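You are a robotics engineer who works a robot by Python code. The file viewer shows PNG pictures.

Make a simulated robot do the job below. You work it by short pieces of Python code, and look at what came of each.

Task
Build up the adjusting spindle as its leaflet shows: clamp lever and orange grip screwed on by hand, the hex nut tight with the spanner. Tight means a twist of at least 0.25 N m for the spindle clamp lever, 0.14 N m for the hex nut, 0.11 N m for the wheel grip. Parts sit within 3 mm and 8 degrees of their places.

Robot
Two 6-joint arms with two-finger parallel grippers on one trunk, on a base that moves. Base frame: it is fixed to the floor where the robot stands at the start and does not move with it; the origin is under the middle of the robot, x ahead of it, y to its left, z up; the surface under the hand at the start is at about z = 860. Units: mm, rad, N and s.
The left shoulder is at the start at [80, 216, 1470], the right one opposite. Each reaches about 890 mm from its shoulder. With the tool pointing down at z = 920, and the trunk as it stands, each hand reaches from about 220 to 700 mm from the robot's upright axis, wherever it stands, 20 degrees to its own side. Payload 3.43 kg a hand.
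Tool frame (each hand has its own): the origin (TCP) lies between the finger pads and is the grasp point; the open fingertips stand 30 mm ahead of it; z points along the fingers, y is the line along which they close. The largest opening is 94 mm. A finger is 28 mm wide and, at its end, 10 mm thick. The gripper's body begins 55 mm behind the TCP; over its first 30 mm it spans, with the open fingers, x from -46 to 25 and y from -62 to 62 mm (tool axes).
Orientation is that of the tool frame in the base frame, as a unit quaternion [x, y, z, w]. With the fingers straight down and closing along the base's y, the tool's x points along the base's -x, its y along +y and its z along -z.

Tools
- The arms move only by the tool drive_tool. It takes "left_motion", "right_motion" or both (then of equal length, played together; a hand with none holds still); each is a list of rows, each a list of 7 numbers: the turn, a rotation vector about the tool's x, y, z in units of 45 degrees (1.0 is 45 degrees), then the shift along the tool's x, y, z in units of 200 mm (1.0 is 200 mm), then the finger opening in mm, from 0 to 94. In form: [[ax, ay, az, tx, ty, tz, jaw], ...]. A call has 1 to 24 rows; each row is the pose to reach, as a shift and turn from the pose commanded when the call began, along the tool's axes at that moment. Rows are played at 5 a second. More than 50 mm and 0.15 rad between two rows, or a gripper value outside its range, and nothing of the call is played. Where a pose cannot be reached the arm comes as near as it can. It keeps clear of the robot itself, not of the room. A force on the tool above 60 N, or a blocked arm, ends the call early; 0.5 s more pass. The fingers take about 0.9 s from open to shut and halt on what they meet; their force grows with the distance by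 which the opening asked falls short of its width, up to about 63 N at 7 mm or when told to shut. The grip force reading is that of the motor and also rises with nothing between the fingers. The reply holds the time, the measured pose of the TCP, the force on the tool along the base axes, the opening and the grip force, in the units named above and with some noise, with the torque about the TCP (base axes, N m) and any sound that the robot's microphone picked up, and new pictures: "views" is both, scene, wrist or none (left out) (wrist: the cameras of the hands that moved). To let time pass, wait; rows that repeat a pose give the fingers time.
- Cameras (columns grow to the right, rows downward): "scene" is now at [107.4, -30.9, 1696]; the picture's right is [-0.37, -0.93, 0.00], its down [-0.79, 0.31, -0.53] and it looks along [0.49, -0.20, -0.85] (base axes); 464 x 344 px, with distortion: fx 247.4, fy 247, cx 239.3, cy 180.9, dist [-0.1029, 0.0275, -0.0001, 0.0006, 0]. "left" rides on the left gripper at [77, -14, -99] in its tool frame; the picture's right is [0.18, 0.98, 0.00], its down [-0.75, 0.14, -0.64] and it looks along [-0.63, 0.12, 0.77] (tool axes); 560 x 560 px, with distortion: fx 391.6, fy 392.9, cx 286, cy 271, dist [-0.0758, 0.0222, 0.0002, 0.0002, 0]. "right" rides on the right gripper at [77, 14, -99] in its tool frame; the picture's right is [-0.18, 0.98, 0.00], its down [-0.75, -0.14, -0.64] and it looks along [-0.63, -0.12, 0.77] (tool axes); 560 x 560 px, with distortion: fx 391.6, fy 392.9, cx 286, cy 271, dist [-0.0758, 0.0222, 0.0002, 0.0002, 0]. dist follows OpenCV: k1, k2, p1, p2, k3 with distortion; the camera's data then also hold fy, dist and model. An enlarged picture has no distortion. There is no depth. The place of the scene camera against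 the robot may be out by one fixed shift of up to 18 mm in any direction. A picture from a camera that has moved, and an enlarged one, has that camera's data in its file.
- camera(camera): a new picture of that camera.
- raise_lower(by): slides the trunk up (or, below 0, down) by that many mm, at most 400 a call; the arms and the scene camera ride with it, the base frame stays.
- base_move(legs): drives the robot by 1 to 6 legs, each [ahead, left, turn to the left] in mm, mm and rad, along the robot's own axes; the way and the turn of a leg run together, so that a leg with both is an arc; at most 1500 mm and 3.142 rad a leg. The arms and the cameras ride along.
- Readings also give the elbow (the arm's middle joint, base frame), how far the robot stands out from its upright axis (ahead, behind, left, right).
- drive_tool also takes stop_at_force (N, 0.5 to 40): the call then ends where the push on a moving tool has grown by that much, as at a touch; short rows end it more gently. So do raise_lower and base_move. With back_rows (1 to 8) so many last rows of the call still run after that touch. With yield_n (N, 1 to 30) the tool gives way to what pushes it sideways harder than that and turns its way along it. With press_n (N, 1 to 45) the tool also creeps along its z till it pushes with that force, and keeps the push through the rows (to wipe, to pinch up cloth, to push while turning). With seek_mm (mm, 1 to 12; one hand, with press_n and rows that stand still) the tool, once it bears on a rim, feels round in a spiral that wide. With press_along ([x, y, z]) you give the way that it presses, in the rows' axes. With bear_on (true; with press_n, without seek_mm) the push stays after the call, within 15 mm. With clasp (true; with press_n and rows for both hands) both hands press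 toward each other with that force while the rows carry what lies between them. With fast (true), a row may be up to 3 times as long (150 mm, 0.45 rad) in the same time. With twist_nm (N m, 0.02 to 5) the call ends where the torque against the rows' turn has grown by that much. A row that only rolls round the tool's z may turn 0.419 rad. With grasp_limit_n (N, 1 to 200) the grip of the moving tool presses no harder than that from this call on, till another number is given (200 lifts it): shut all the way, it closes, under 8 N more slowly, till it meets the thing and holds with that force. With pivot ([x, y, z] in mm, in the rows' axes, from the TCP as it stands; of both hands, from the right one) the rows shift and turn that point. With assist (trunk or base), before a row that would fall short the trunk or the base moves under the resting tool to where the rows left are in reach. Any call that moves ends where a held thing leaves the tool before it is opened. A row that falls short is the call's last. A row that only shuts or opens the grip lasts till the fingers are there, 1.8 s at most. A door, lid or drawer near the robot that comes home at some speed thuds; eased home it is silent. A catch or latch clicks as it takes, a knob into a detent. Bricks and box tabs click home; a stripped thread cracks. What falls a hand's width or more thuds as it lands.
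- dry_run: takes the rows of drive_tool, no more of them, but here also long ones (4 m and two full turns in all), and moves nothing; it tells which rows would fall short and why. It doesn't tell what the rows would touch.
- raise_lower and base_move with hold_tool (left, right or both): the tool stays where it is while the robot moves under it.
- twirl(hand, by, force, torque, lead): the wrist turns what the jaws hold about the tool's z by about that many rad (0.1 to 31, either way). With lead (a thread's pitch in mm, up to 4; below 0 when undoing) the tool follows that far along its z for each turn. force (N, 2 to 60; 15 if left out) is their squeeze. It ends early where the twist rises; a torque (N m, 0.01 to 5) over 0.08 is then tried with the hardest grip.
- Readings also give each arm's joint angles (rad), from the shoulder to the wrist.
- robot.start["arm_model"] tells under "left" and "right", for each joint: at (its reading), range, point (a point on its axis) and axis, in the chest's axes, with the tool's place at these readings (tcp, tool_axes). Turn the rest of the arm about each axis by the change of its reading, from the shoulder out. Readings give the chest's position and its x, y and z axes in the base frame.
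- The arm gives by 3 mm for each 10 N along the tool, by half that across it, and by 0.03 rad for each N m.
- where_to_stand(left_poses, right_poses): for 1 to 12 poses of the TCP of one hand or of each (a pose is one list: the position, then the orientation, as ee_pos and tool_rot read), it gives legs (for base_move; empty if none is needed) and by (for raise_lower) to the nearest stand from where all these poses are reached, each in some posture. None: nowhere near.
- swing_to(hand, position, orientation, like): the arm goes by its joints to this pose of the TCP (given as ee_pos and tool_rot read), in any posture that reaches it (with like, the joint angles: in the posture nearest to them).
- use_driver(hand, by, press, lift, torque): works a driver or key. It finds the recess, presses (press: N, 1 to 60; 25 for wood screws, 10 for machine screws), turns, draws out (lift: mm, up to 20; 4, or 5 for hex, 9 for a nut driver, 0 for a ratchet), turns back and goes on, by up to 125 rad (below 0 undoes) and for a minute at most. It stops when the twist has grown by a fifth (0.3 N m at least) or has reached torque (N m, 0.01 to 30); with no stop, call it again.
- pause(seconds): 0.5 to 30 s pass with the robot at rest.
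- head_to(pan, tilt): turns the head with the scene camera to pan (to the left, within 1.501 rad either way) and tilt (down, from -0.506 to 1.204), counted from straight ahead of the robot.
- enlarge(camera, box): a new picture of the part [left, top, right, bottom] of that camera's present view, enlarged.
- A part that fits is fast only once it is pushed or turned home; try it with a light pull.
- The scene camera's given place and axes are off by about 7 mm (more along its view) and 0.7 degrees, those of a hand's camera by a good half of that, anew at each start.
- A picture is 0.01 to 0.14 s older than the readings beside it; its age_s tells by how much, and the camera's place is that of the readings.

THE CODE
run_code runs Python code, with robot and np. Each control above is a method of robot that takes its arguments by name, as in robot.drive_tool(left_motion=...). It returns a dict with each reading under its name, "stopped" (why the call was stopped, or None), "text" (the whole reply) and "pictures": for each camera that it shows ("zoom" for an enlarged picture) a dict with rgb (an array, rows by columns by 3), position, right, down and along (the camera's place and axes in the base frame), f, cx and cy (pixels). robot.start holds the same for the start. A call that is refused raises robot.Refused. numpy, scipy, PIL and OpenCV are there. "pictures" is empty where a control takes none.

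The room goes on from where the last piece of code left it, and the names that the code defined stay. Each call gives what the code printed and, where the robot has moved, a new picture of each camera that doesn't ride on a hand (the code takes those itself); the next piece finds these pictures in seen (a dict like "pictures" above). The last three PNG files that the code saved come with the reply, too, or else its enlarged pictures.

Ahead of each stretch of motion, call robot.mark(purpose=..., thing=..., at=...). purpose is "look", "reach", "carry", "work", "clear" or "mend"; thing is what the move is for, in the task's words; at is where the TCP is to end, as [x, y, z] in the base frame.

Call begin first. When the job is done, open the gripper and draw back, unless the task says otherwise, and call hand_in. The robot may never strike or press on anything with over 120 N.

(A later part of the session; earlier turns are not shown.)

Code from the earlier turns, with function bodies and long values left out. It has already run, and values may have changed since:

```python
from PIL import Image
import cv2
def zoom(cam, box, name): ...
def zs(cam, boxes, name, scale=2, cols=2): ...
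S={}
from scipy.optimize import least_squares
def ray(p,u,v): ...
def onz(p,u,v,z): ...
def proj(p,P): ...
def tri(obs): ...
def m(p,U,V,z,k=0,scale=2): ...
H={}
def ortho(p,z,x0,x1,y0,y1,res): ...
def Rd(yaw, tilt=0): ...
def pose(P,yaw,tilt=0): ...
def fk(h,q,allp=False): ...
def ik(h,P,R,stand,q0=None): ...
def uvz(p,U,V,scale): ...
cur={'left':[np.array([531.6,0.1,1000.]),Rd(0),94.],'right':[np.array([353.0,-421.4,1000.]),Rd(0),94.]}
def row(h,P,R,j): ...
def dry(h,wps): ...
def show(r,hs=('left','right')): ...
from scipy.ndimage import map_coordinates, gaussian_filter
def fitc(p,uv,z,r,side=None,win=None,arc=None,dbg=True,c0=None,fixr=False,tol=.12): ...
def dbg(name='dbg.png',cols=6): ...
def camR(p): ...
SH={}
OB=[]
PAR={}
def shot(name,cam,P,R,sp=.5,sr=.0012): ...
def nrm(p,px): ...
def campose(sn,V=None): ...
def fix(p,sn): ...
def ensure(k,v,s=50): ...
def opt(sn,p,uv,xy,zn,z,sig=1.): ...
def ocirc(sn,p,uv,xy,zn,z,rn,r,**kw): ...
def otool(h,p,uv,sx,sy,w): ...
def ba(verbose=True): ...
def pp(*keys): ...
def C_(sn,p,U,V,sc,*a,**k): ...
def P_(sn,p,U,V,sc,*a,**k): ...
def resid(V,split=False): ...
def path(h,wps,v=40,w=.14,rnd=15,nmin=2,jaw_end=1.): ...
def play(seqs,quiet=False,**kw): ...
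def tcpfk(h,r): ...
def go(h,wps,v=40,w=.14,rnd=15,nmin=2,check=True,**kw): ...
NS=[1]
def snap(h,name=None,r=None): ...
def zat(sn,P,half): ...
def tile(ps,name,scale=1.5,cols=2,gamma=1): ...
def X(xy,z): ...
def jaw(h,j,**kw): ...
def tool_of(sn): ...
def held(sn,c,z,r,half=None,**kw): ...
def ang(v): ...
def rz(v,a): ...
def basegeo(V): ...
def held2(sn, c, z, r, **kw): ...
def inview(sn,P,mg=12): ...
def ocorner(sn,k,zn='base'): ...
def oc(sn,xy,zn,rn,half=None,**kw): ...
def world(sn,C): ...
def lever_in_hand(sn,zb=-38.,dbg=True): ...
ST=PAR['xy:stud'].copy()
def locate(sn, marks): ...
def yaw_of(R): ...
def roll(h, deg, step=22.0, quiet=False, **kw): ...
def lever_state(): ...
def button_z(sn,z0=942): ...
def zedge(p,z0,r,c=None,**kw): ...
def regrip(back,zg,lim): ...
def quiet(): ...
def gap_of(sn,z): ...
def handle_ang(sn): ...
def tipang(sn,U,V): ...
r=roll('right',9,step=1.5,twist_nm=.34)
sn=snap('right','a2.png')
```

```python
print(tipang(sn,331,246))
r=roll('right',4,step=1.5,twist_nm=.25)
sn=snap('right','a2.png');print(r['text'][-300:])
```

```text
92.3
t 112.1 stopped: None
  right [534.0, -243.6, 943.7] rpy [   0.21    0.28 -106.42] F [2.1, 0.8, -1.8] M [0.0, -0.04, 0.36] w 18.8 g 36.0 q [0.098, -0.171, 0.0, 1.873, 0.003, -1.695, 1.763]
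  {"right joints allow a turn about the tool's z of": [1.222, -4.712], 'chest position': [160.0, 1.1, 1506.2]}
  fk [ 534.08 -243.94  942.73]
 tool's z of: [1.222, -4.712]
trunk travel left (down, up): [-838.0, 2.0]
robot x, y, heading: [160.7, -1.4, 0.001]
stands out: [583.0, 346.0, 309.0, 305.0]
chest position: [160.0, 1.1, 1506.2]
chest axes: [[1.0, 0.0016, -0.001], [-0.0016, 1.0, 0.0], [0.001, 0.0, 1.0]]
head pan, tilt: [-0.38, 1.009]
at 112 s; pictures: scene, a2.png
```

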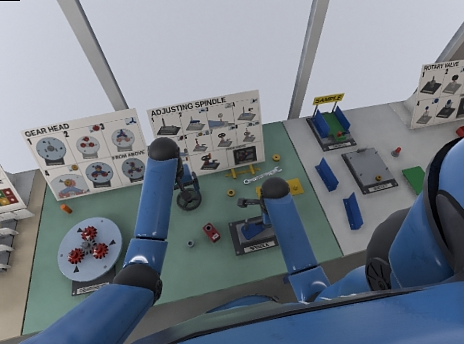

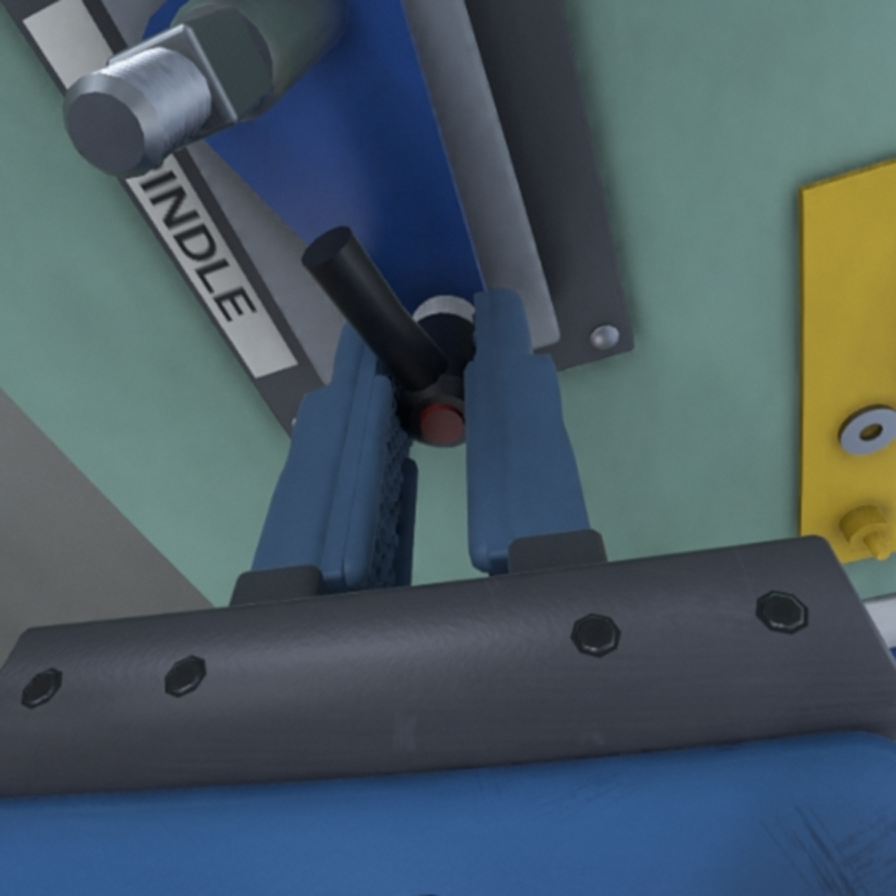

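```python
r=roll('right',3,step=1.5,twist_nm=.2)
robot.mark(purpose='clear',thing='clamp lever',at=[590,-390,1000])
r=jaw('right',38)
P0=cur['right'][0];R0=cur['right'][1]
r=go('right',[([*P0[:2],992],R0,38),([590,-390,1000],Rd(-40),42)],rnd=8)
ss=snap('scene');zb=zat(ss,X('spin',930)+[0,-35,0],60);tile([zb],'a1.png',scale=2.5,gamma=.8)
cA,cB=PAR['xy:cA'],PAR['xy:cB'];print(cA,cB,ang(cA-cB),np.linalg.norm(cA-cB));pp('z:c','c:left')
def rect(p,c,a,z,w,res=.1):
    u=np.arange(-w,w,res);U,V=np.meshgrid(u,-u);e=rz([1,0],a);n=rz([0,1],a)
    q=proj(p,np.c_[c[0]+U.ravel()*e[0]+V.ravel()*n[0],c[1]+U.ravel()*e[1]+V.ravel()*n[1],np.full(U.size,z)]).astype(np.float32)
    im=cv2.remap(((p['rgb']/255.)**.7*255).astype(np.uint8),q[:,0].reshape(U.shape),q[:,1].reshape(U.shape),cv2.INTER_CUBIC)
    for k in range(-int(w//10)*10,int(w)+1,10):
        t=int(round((k+w)/res));cv2.line(im,(t,0),(t,len(u)),(255,255,0) if k==0 else (160,160,160),1);cv2.line(im,(0,t),(len(u),t),(255,255,0) if k==0 else (160,160,160),1)
    return im
Image.fromarray(np.hstack([rect(fix(S['cnt1'],'s1'),cB,ang(cA-cB),PAR['z:ctop'][0],48),rect(fix(H['l0z1'],'l0'),cB,ang(cA-cB),PAR['z:ctop'][0],48)])).save('a2.png')
```

```text
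t 112.8 stopped: None
  right [534.1, -243.6, 943.7] rpy [   0.29    0.22 -109.63] F [3.0, 1.7, -0.6] M [-0.04, -0.05, 0.46] w 18.8 g 36.3 q [0.096, -0.171, 0.0, 1.871, 0.002, -1.695, 1.817]
  {"right joints allow a turn about the tool's z of": [1.047, -4.712], 'chest position': [159.6, 1.3, 1506.3]}
  fk [ 533.72 -243.52  942.08]
t 113.8 stopped: None
  right [531.9, -243.3, 943.1] rpy [   0.22    0.12 -110.52] F [-0.5, 0.5, 1.0] M [0.02, -0.01, -0.03] w 37.8 g 0.0 q [0.098, -0.173, 0.0, 1.874, 0.002, -1.696, 1.833]
  {'left_mean force': [0.03, 0.12, 0.07], 'right_mean force': [1.08, 0.46, -0.8], "right joints allow a turn about the tool's z of": [1.047, -4.712], 'chest position': [159.7, 0.7, 1507.9], 'right_cmd': array([ 533.77, -243.91,  942.03])}
  fk [ 532.93 -244.03  942.45]
t 116.6 stopped: None
  right [589.3, -390.2, 1001.5] rpy [  0.11   0.04 -39.62] F [-0.2, 0.2, 0.1] M [-0.02, 0.0, 0.0] w 40.9 g 0.1 q [0.466, 0.112, 0.0, 1.754, 0.003, -1.864, 0.229]
  {"right joints allow a turn about the tool's z of": [2.618, -3.142], 'chest position': [159.5, 0.6, 1507.9], 'right_cmd': array([ 590., -390., 1000.])}
  fk [ 590.41 -391.23 1002.3 ]
[599.   -48.21] [574.46 -56.85] 19.39814204429199 26.019838870669776
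c:left [-1.51  3.28  4.71  0.04  2.72 -1.3 ] +- [0.48 0.44 0.5  3.02 2.52 1.28]
z:cboss [891.59] +- [0.76]
z:ctop [887.4] +- [0.99]
at 117 s; pictures: scene, a1.png, a2.png
```

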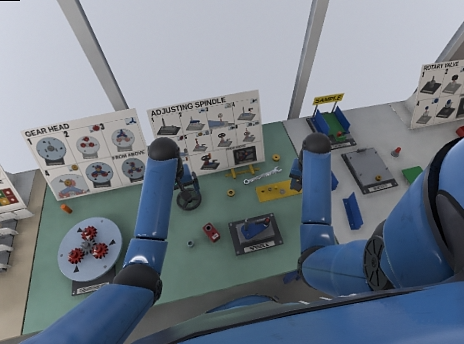

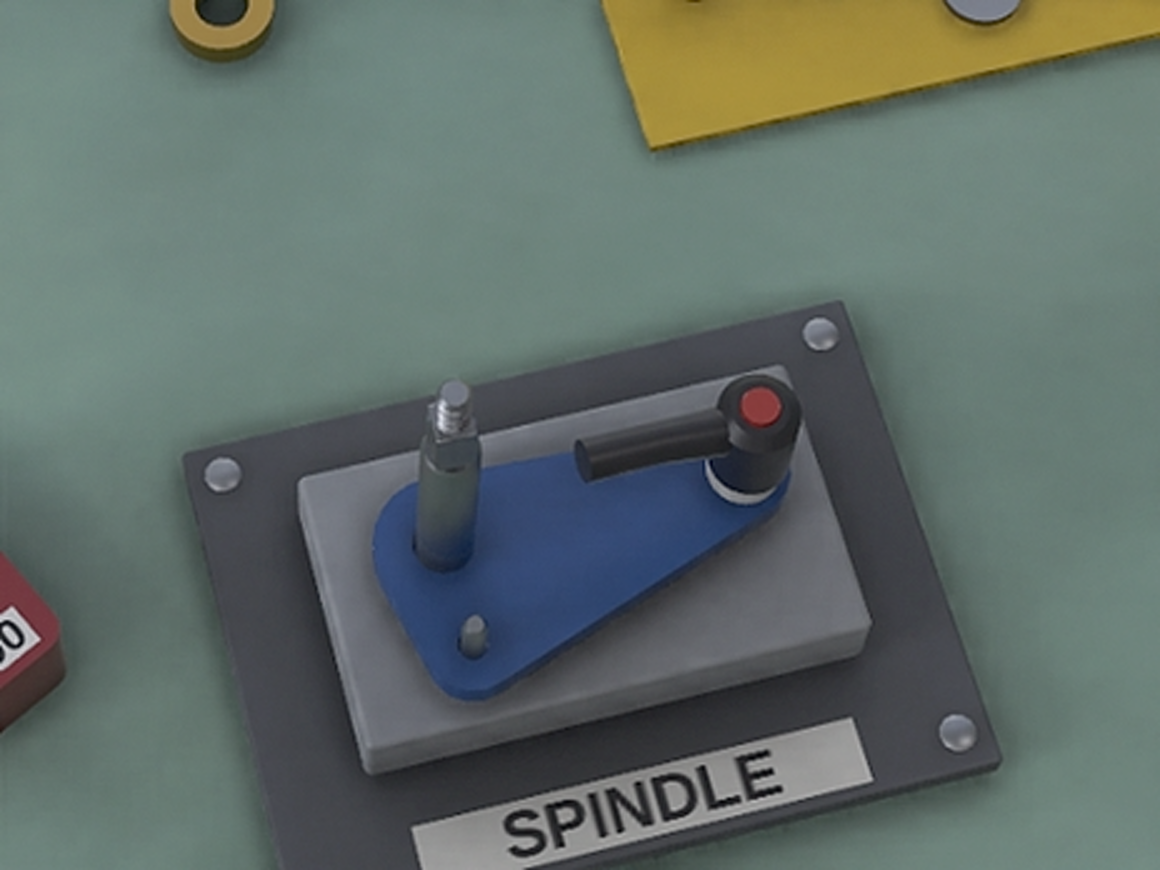

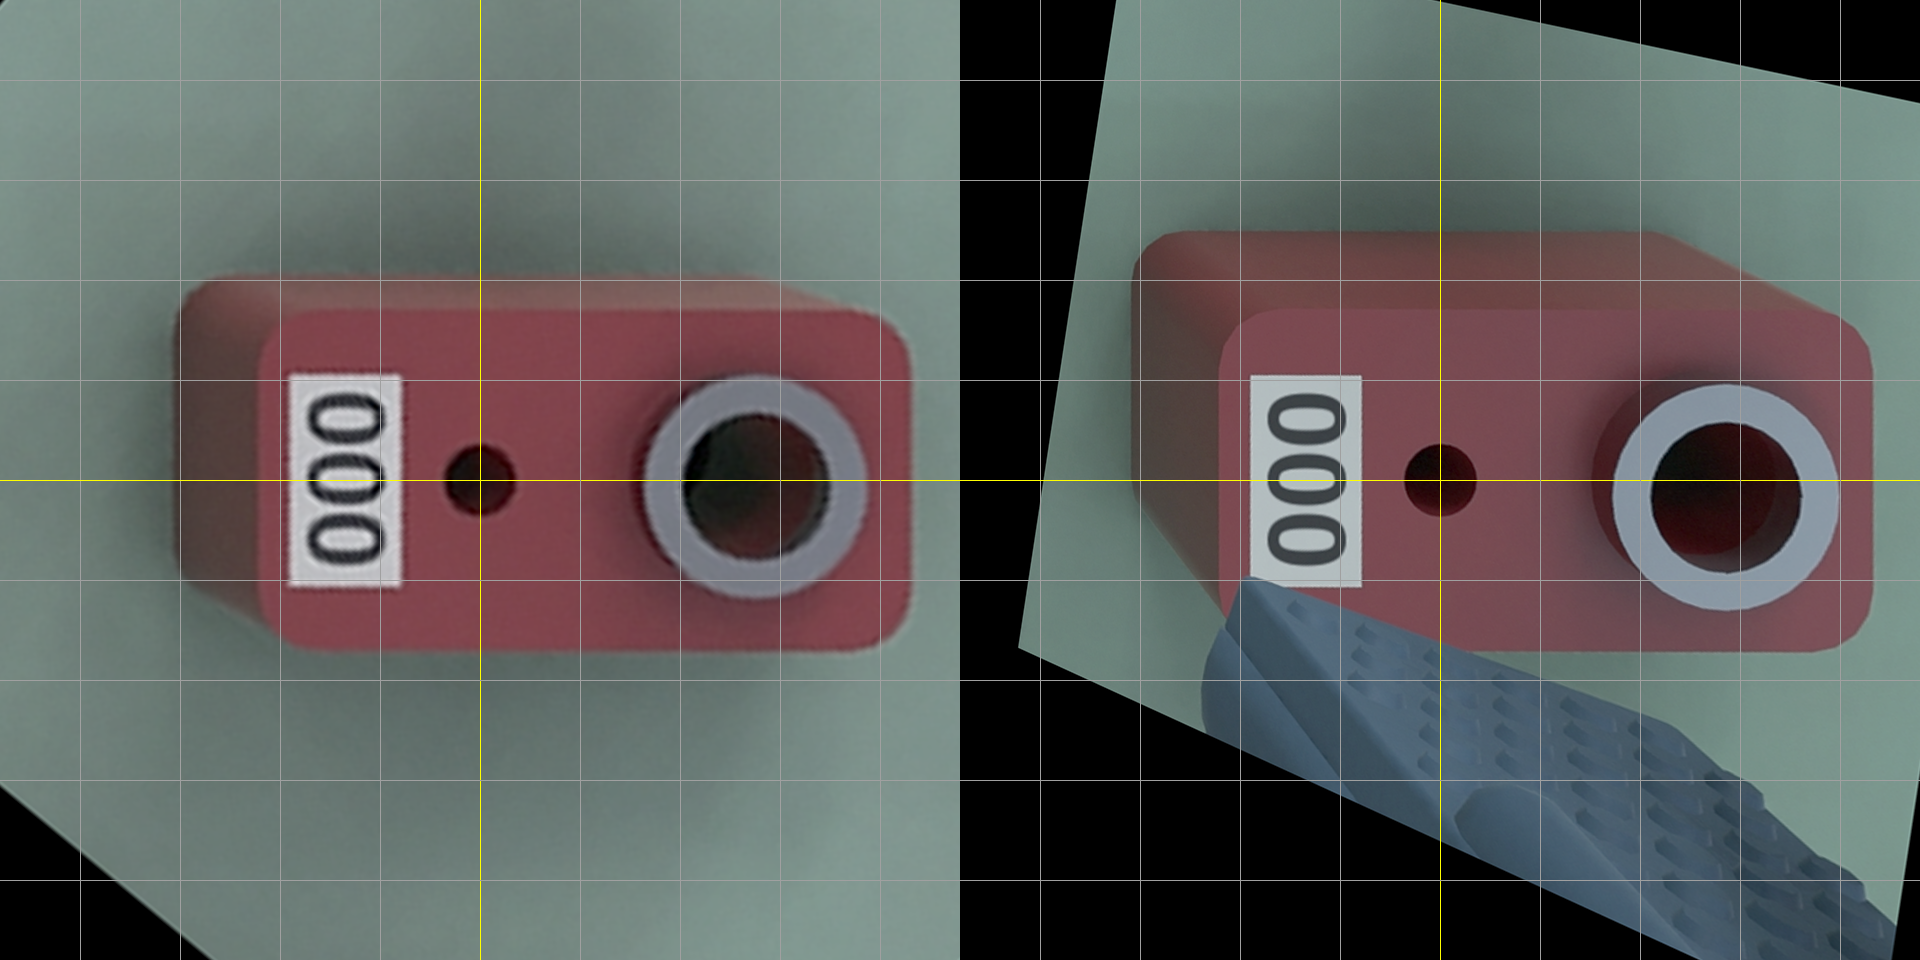

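```python
ac=ang(cA-cB);G=cB+rz([10.6,0],ac);yc=ac-90
robot.mark(purpose='reach',thing='red counter',at=[*G,905])
r=go('left',[([*G,938],Rd(yc),84)],v=30,w=.13)
sn=snap('left','a1.png');print(sn)
oc(sn,'cA','cboss','cA_o',win=2);oc(sn,'cA','cboss','cA_i',win=2);oc(sn,'cB','ctop','cB',win=2);dbg()
```

```text
t 119.3 stopped: None
  left [583.9, -53.0, 938.3] rpy [ -0.01   0.41 -70.62] F [0.0, 0.2, -0.2] M [0.0, 0.0, 0.02] w 86.1 g 0.0 q [-0.665, 0.232, 0.0, 1.396, -0.002, -1.632, -0.571]
  {"left joints allow a turn about the tool's z of": [2.443, -3.491], 'chest position': [159.4, 0.7, 1507.9], 'left_cmd': array([584.45, -53.33, 938.  ])}
  fk [583.92 -54.06 938.27]
l40
   cA seen [597.75 -48.45] 10.95 model [599.   -48.21]
   cA seen [597.75 -48.45] 7.34 model [599.   -48.21]
   cB seen [573.41 -57.02] 3.6 model [574.46 -56.85]
at 119 s; pictures: scene, a1.png, dbg.png
```

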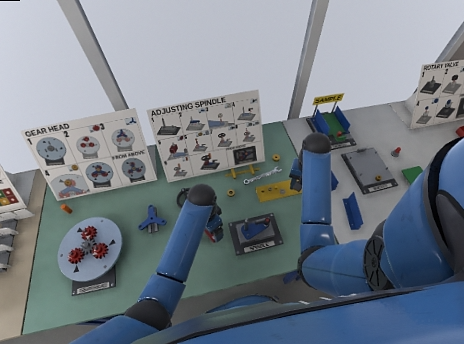

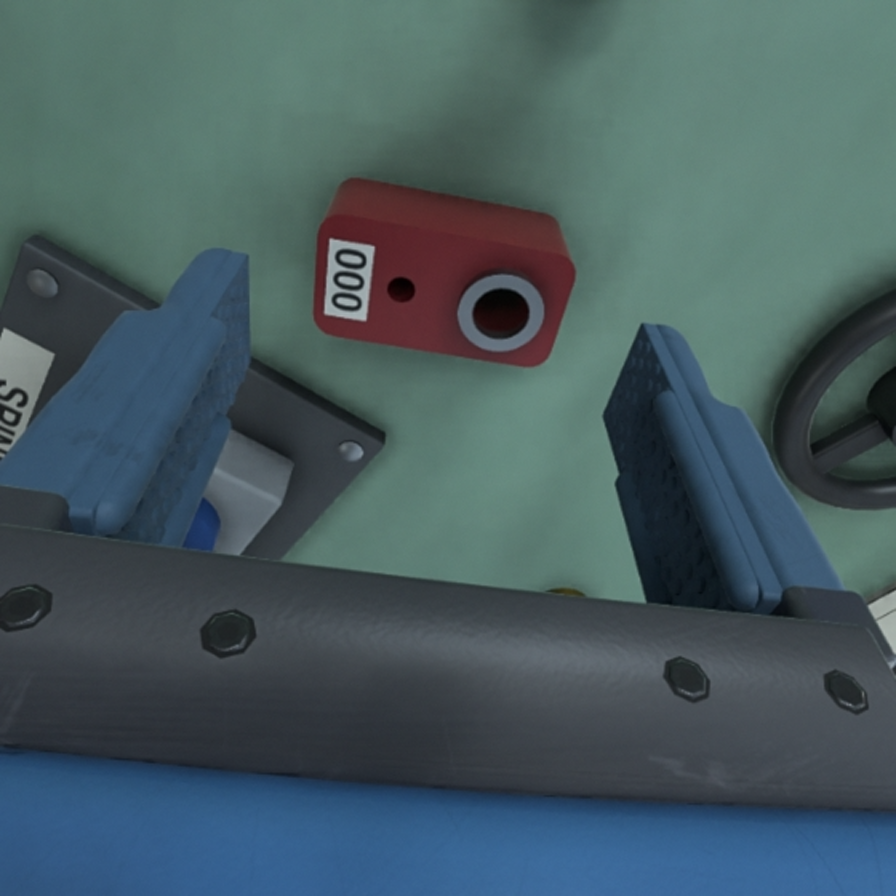

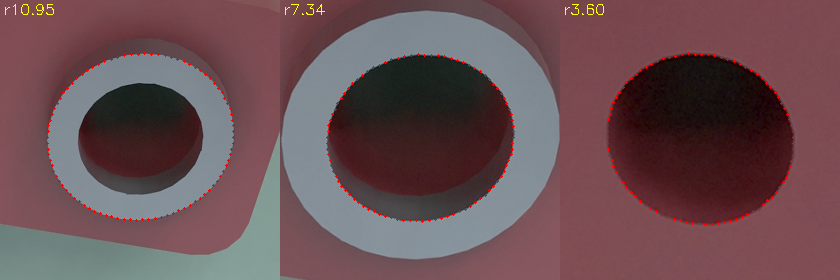

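```python
def o16(sn,U,V,k,zn,sig=.8): opt(sn,H[sn],((U+.5)/1.6-.5,(V+.5)/1.6-.5),k,zn,0,sig=sig)
def loosen():
    for s_ in SH.values():
        if 'r' in s_: s_['sp']=.55;s_['sr']=.002
ocorner(sn,'lab1');o16(sn,350,451,'b1','bolt');loosen();ba(False);pp('c:left','xy:c','s:l')
cA,cB=PAR['xy:cA'],PAR['xy:cB'];ac=ang(cA-cB);G=cB+rz([10.6,0],ac);yc=ac-90
r=go('left',[([*G,904],Rd(yc),78)],v=16)
sn=snap('left');oc(sn,'cA','cboss','cA_o',win=2);oc(sn,'cA','cboss','cA_i',win=2);oc(sn,'cB','ctop','cB',win=2);loosen();ba(False);zc=PAR['z:cboss'][0]-tool_of(sn)[0][2]
r=jaw('left',0,grasp_limit_n=25)
sn=snap('left');CA,_=held2(sn,[0,15.4],zc,PAR['r:cA_o'][0],win=2);cb,_=held(sn,[0,-10.6],CA[2]-4,3.6,win=2);print(zc,CA,cb,np.linalg.norm(CA[:2]-cb))
SP=PAR['xy:spin'].copy();aT=ang(SP-PAR['xy:pin']);yT=aT-ang(CA[:2]-cb);T=SP-rz(CA[:2],yT);print(yT,T)
robot.mark(purpose='carry',thing='red counter',at=[*T,942])
P0=cur['left'][0]
r=go('left',[(P0+[0,-5,95],Rd(yc-5),0),([T[0]+14,T[1]+35,1046],Rd(yT),0),([*T,1043],Rd(yT),0)],rnd=14,v=35)
sn=snap('left','a1.png');print(held2(sn,CA[:2],CA[2],PAR['r:cA_o'][0],win=1));dbg()
```

```text
chi2 758.4 nobs 164
  big s1 lab1 base None 4.0
  big r9 lab4 base None 3.7
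  big r9 lab1 base None 4.9
  big r10 pin pintop pintip 3.9
  big r21 pin pintop pintip 3.8
  big r23 spin spintop tip 6.8
  big r23 lab1 base None 9.9
  big r23 pin pintop pintip 4.2
  big r25 pin pintop pintip 12.8
c:left [-1.1   2.66  3.91 -1.46  6.41 -1.67] +- [0.42 0.38 0.47 2.64 2.2  1.1 ]
s:l0 [ 0.15 -0.13  0.07 -0.   -0.01 -0.06] +- [0.25 0.23 0.26 0.49 0.5  0.49]
s:l1 [-0.28 -0.05 -0.12  0.05  0.27 -0.2 ] +- [0.42 0.44 0.52 1.12 1.16 1.16]
s:l40 [ 1.08  0.41  0.5  -0.65 -0.56  2.79] +- [0.26 0.31 0.33 1.87 1.85 1.55]
xy:cA [598.86 -47.91] +- [0.34 0.25]
xy:cB [574.5  -56.66] +- [0.29 0.25]
t 120.5 stopped: None
  left [583.0, -51.2, 904.9] rpy [ -0.04   0.25 -70.21] F [-0.3, -0.8, 0.0] M [0.04, 0.04, -0.02] w 78.1 g 0.0 q [-0.663, 0.243, 0.0, 1.274, -0.002, -1.52, -0.562]
  {"left joints allow a turn about the tool's z of": [2.443, -3.491], 'chest position': [159.5, 0.6, 1507.9], 'left_cmd': array([584.48, -53.08, 904.  ])}
  fk [584.41 -53.33 904.36]
   cA seen [598.77 -48.5 ] 11.04 model [598.86 -47.91]
   cA seen [598.76 -48.5 ] 7.41 model [598.86 -47.91]
   cB seen [574.35 -57.34] 3.64 model [574.5  -56.66]
chi2 760.0 nobs 167
  big s1 lab1 base None 4.0
  big r9 lab4 base None 3.7
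  big r9 lab1 base None 4.9
  big r10 pin pintop pintip 3.9
  big r21 pin pintop pintip 3.9
  big r23 spin spintop tip 6.8
  big r23 lab1 base None 9.9
  big r23 pin pintop pintip 4.2
  big r25 pin pintop pintip 12.8
t 122.1 stopped: None
  left [583.5, -51.4, 905.4] rpy [  0.25   0.04 -70.21] F [0.1, 0.2, 0.6] M [-0.01, 0.01, 0.0] w 64.5 g 24.2 q [-0.665, 0.239, 0.0, 1.281, -0.003, -1.517, -0.56]
  {'left_mean force': [0.19, 0.06, -0.05], 'right_mean force': [-0.07, 0.12, -0.02], "left joints allow a turn about the tool's z of": [2.443, -3.491], 'chest position': [159.7, 0.5, 1507.9], 'left_cmd': array([584.48, -53.08, 904.  ])}
  fk [584.02 -53.87 904.82]
-11.416496112796267 [  0.05  15.24 -10.95] [ -0.15 -10.62] 25.861257555347652
-96.92367667823625 [ 528.51 -168.91]
t 124.2 stopped: None
  left [526.9, -168.3, 1043.5] rpy [  0.     0.   -96.81] F [-0.5, 0.3, -1.3] M [0.02, 0.03, -0.01] w 64.3 g 24.0 q [-0.929, 0.375, 0.0, 1.518, -0.002, -1.894, -0.763]
  {"left joints allow a turn about the tool's z of": [2.094, -3.665], 'chest position': [159.6, 0.3, 1507.9], 'left_cmd': array([ 528.51, -168.91, 1043.  ])}
  fk [ 526.99 -168.59 1043.07]
(array([  0.04,  15.24, -10.97]), np.float64(11.013990143814425))
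at 124 s; pictures: scene, a1.png, dbg.png
```

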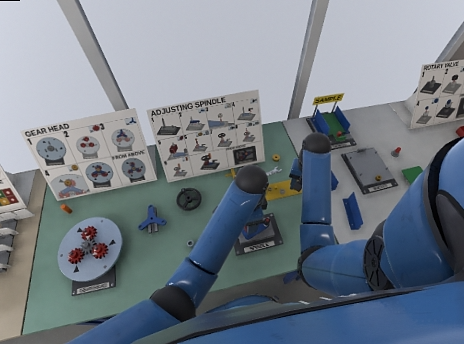

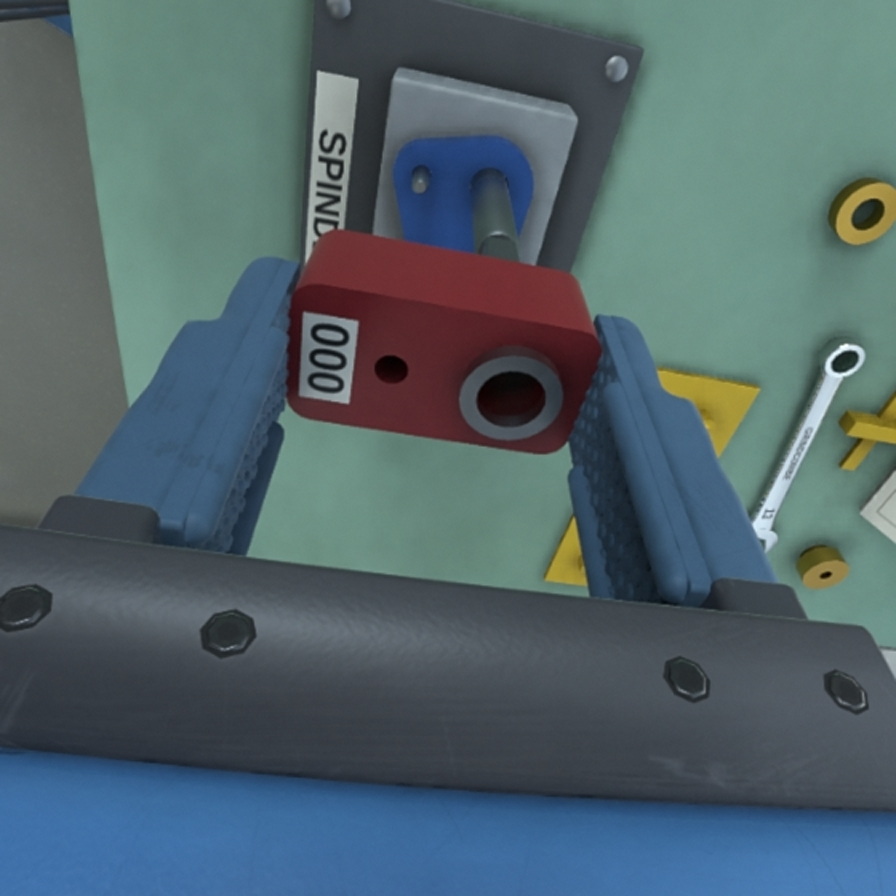

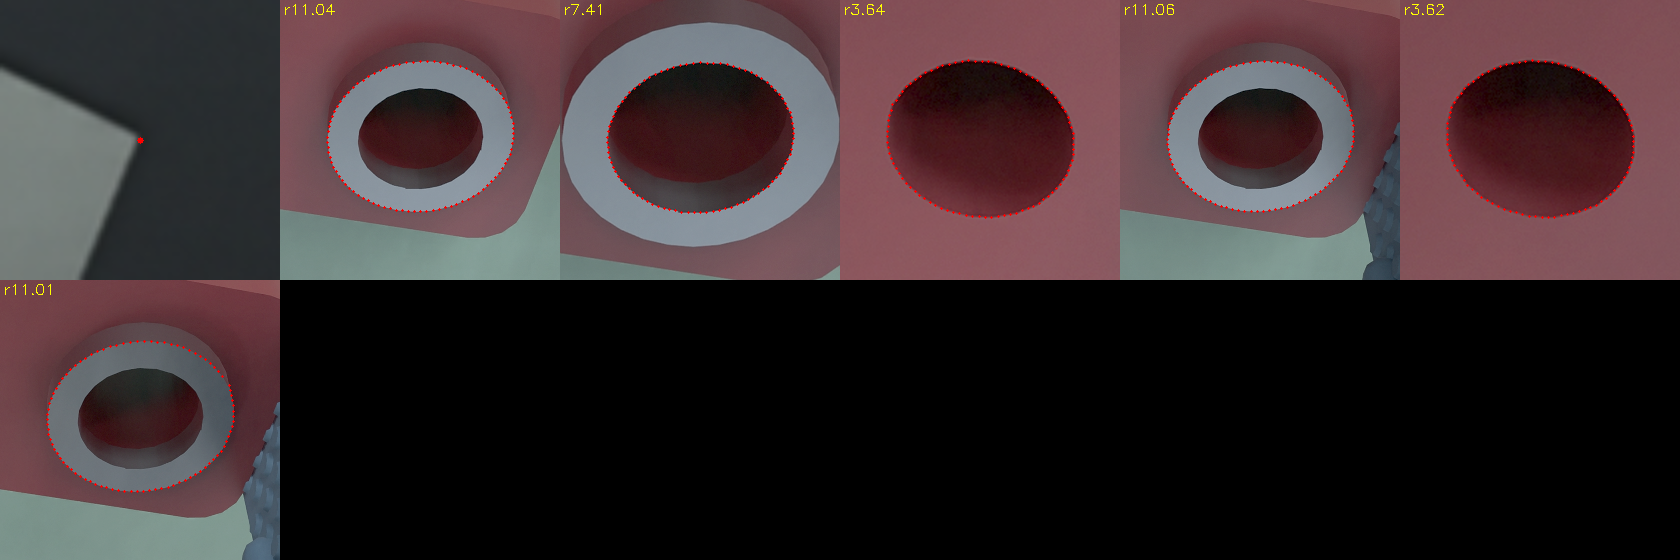

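```python
OB[:]=[o for o in OB if not(o.get('s','x0')[0]=='r' and 20<=int(o['s'][1:])<40)]
for k in [k for k in PAR if k.startswith('s:') and k[2:] not in {o.get('s') for o in OB}]: del PAR[k]
loosen();ba(False)
ocorner(sn,'lab1');ocorner(sn,'lab4');oc(sn,'pin','pintop','pintip',win=.9);oc(sn,'ring','ring','ring_i',win=2.5);o16(sn,616,68,'b1','bolt')
ba(False);pp('c:left','s:'+sn,'spin');sn43=sn
CA,_=held2(sn,CA[:2],CA[2],PAR['r:cA_o'][0],win=1,dbg=False);cb,_=held(sn,cb,CA[2]-4,3.6,win=1,dbg=False);print(CA,cb,world(sn,CA-[0,0,32]),world(sn,[*cb,CA[2]-32]),PAR['xy:pin'])
H['sp1'],H['sp2']=zs('left',[[495,195,560,260],[450,220,560,350]],'a1.png',scale=1.5)
ss=snap('scene');S['wheel2']=zat(ss,[752,-19,870],60);tile([S['wheel2']],'a2.png',scale=3,gamma=.6);ssw=ss;oc(ss,'ring','ring','ring_o',win=2);oc(ss,'sleeve','sleeve','sleeve_o',win=2);dbg()
```

```text
chi2 90.8 nobs 152
   pin seen [ 517.59 -166.99] 2.01 model [ 517.76 -167.55]
   ring seen [ 716.14 -176.99] 7.36 model [ 716.88 -177.13]
chi2 95.5 nobs 157
c:left [-1.62  3.2   4.28  2.03  3.62 -1.87] +- [0.39 0.31 0.46 2.15 1.74 0.99]
r:spin [7.] +- [0.25]
s:l43 [ 0.13 -0.39  0.48  0.41 -0.19  0.36] +- [0.29 0.34 0.37 1.75 1.57 1.26]
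xy:spin [ 543.54 -170.87] +- [0.19 0.2 ]
z:spintop [988.76] +- [0.48]
[  0.34  15.37 -11.73] [  0.15 -10.54] [ 542.4  -171.05  999.83] [ 516.7  -167.79  999.8 ] [ 517.75 -167.48]
   ring seen [ 716.9  -177.35] 13.72 model [ 716.82 -177.12]
   sleeve seen [571.73  29.67] 11.04 model [571.64  29.53]
at 124 s; pictures: a1.png, a2.png, dbg.png
```

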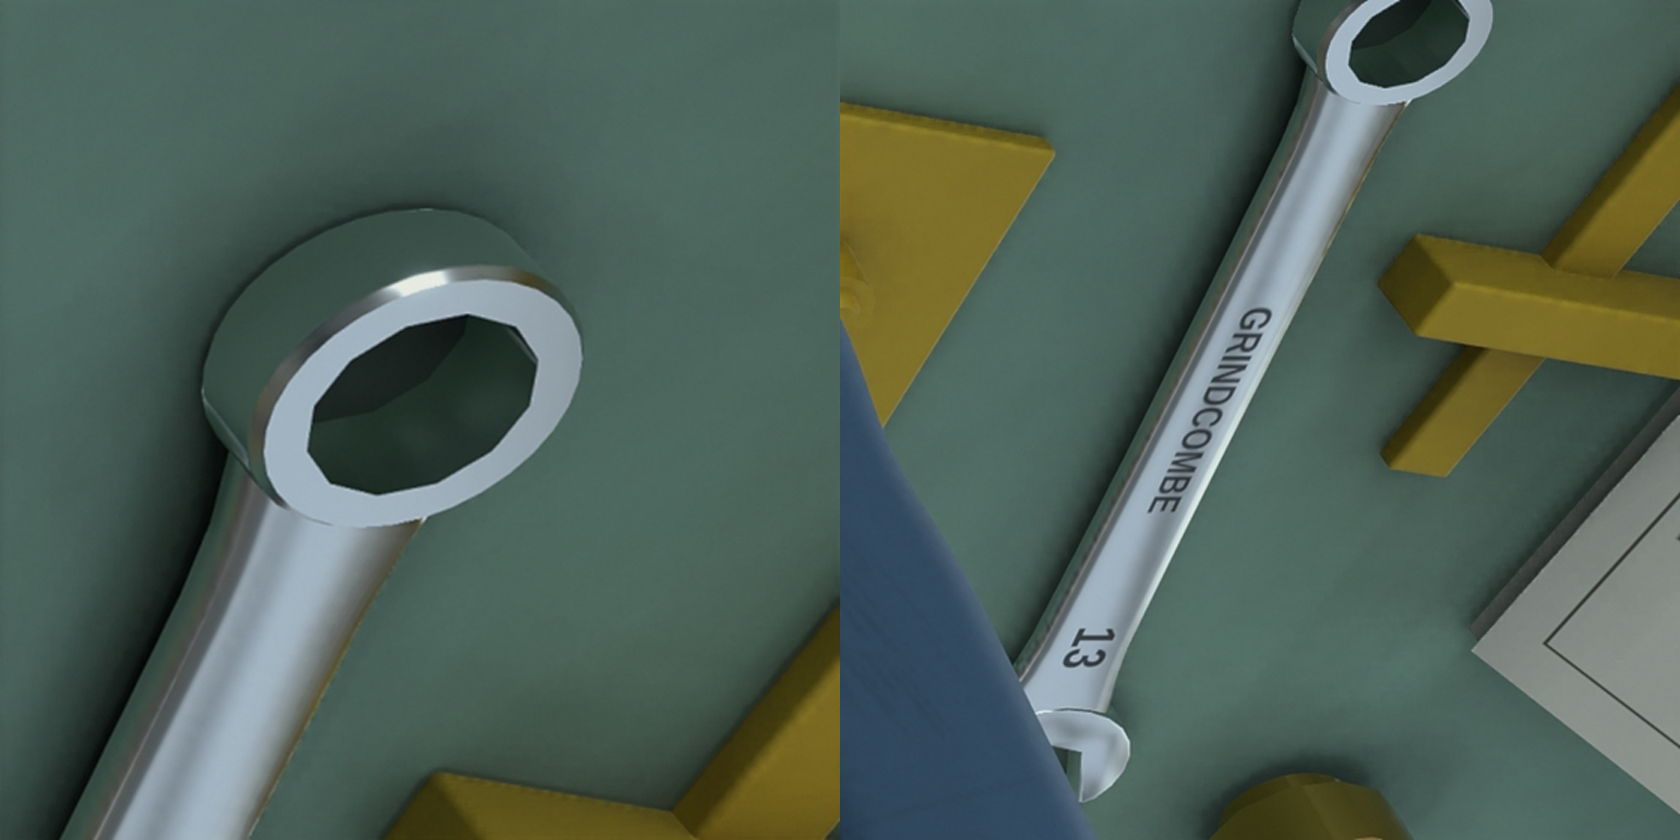

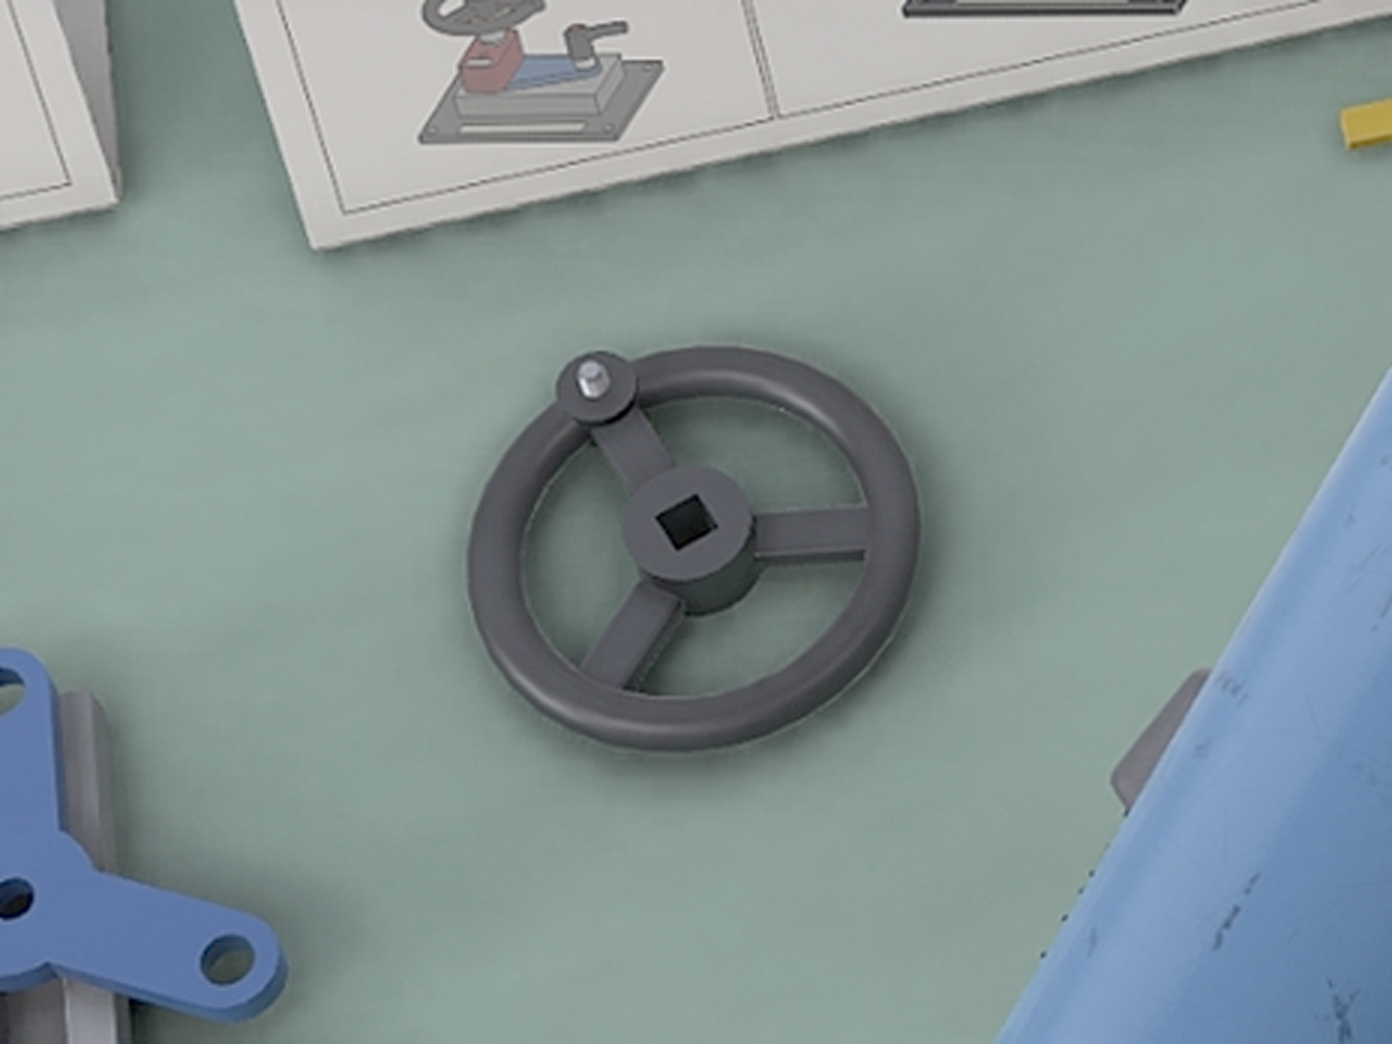

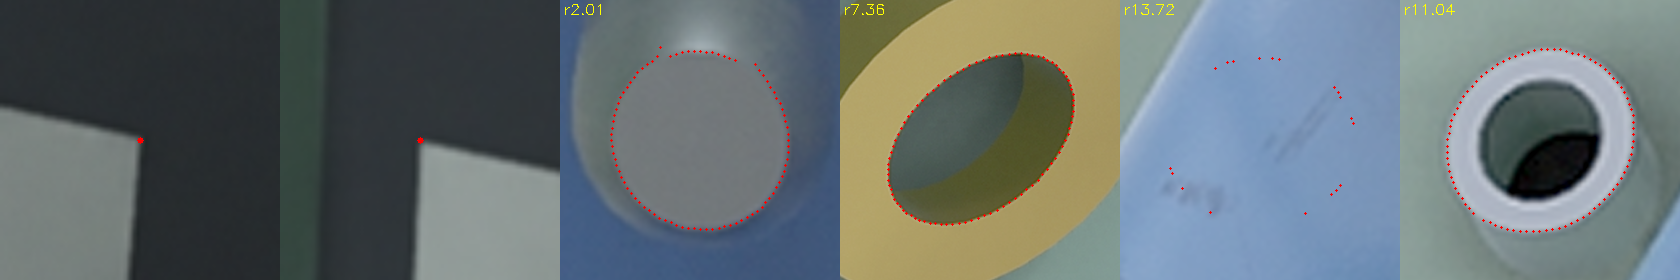

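```python
del OB[-2]
T=np.array([528.7,-168.8])
r=go('left',[([*T,1025],Rd(yT),0),([*T,940.3],Rd(yT),0)],v=10,rnd=2,stop_at_force=5)
sn=snap('left','a1.png');print(held2(sn,CA[:2],CA[2],PAR['r:cA_o'][0],win=1,dbg=False))
```

```text
(pose estimate reset to the reading; aim was [ 528.7 -168.8  940.3] )
t 126.2 stopped: stopped in row 5 (left hand): the force on the tool changed by as much as was asked; the commanded pose now lies on the row's line, as far along as the tool got
  left [529.1, -168.2, 1017.1] rpy [  0.08   0.09 -96.73] F [-0.4, 0.7, -1.7] M [0.04, -0.02, -0.02] w 64.3 g 23.5 q [-0.925, 0.365, 0.0, 1.447, -0.002, -1.812, -0.766]
  {"left joints allow a turn about the tool's z of": [2.094, -3.665], 'chest position': [159.6, 0.5, 1507.9], 'stopped in row 5 (left hand)': "the force on the tool changed by as much as was asked; the commanded pose now lies on the row's line, as far along as the tool got", 'left_cmd': array([ 528.7, -168.8,  940.3])}
  fk [ 529.28 -168.41 1015.87]
(array([  0.34,  15.36, -11.72]), np.float64(11.013069759395464))
at 126 s; pictures: scene, a1.png
```

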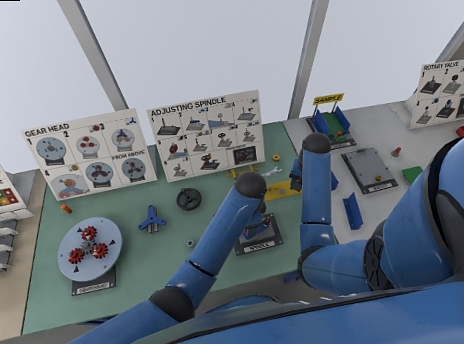

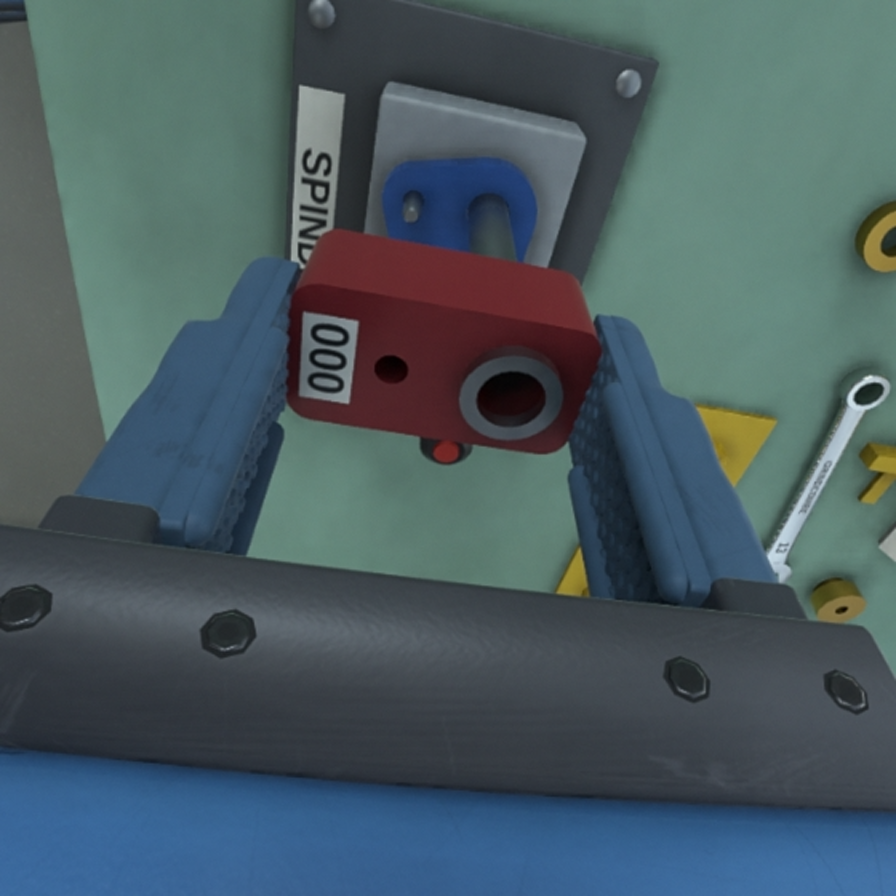

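```python
def locate(sn,marks):
    n0=len(OB);PAR.pop('s:'+sn,None)
    for m_ in marks:
        if isinstance(m_,str):
            if inview(sn,X(m_,'base')): ocorner(sn,m_)
        elif inview(sn,X(*m_[:2])): oc(sn,*m_[:3],**(m_[3] if len(m_)>3 else dict(win=1.)))
    keep=OB[:n0];del OB[:n0]
    try:
        s=least_squares(lambda d:np.r_[resid({**PAR,'s:'+sn:d}),d[:3]/.6,d[3:]/2],np.zeros(6));ensure('s:'+sn,np.zeros(6));PAR['s:'+sn]=s.x
        print('  locate',s.x,'chi2',round(2*s.cost,1),'tcp',tool_of(sn)[0])
    finally: OB[:]=keep
PIN=('pin','pintop','pintip',dict(win=.9))
locate(sn,['lab1','lab4',PIN]);print(world(sn,CA-[0,0,32]),world(sn,[*cb,CA[2]-32]));dbg()
```

```text
pin seen [ 518.39 -167.3 ] 2.01 model [ 517.75 -167.48]
  locate [-0.5  -0.09  0.31  0.31  1.19  0.19] chi2 1.7 tcp [ 528.78 -168.5  1016.18]
[ 544.02 -170.59  972.45] [ 518.32 -167.34  972.44]
at 126 s; pictures: dbg.png
```

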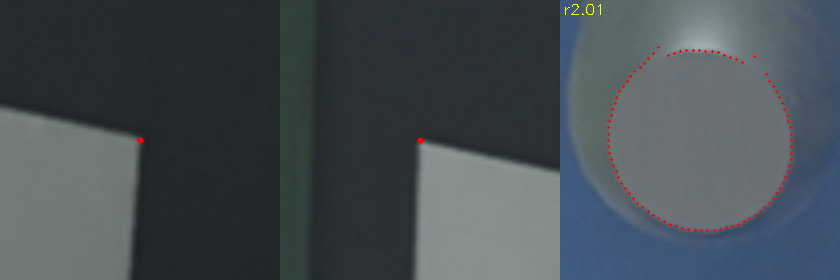

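```python
def resync(h,r,xy=None,R=None):
    cur[h]=[np.r_[r[h+'_cmd'][:2] if xy is None else xy,tcpfk(h,r)[0][2]],R if R is not None else cur[h][1],cur[h][2]]
resync('left',r,R=Rd(yT))
T=np.array([528.1,-169.1])
r=go('left',[([*T,1012],Rd(yT),0),([*T,940.3],Rd(yT),0)],v=10,rnd=1,stop_at_force=7)
sn=snap('left','a1.png');print(held2(sn,CA[:2],CA[2],PAR['r:cA_o'][0],win=1,dbg=False))
```

```text
t 129.8 stopped: None
  left [528.4, -168.3, 942.3] rpy [ -0.01   0.16 -96.73] F [-0.5, 0.0, 2.3] M [0.04, 0.01, 0.0] w 64.3 g 24.1 q [-0.925, 0.365, 0.0, 1.215, 0.0, -1.58, -0.766]
  {"left joints allow a turn about the tool's z of": [2.094, -3.665], 'chest position': [158.7, 0.8, 1507.5], 'left_cmd': array([ 528.1, -169.1,  940.3])}
  fk [ 529.38 -169.19  941.85]
(array([  0.4 ,  15.38, -11.82]), np.float64(11.002773558310173))
at 130 s; pictures: scene, a1.png
```

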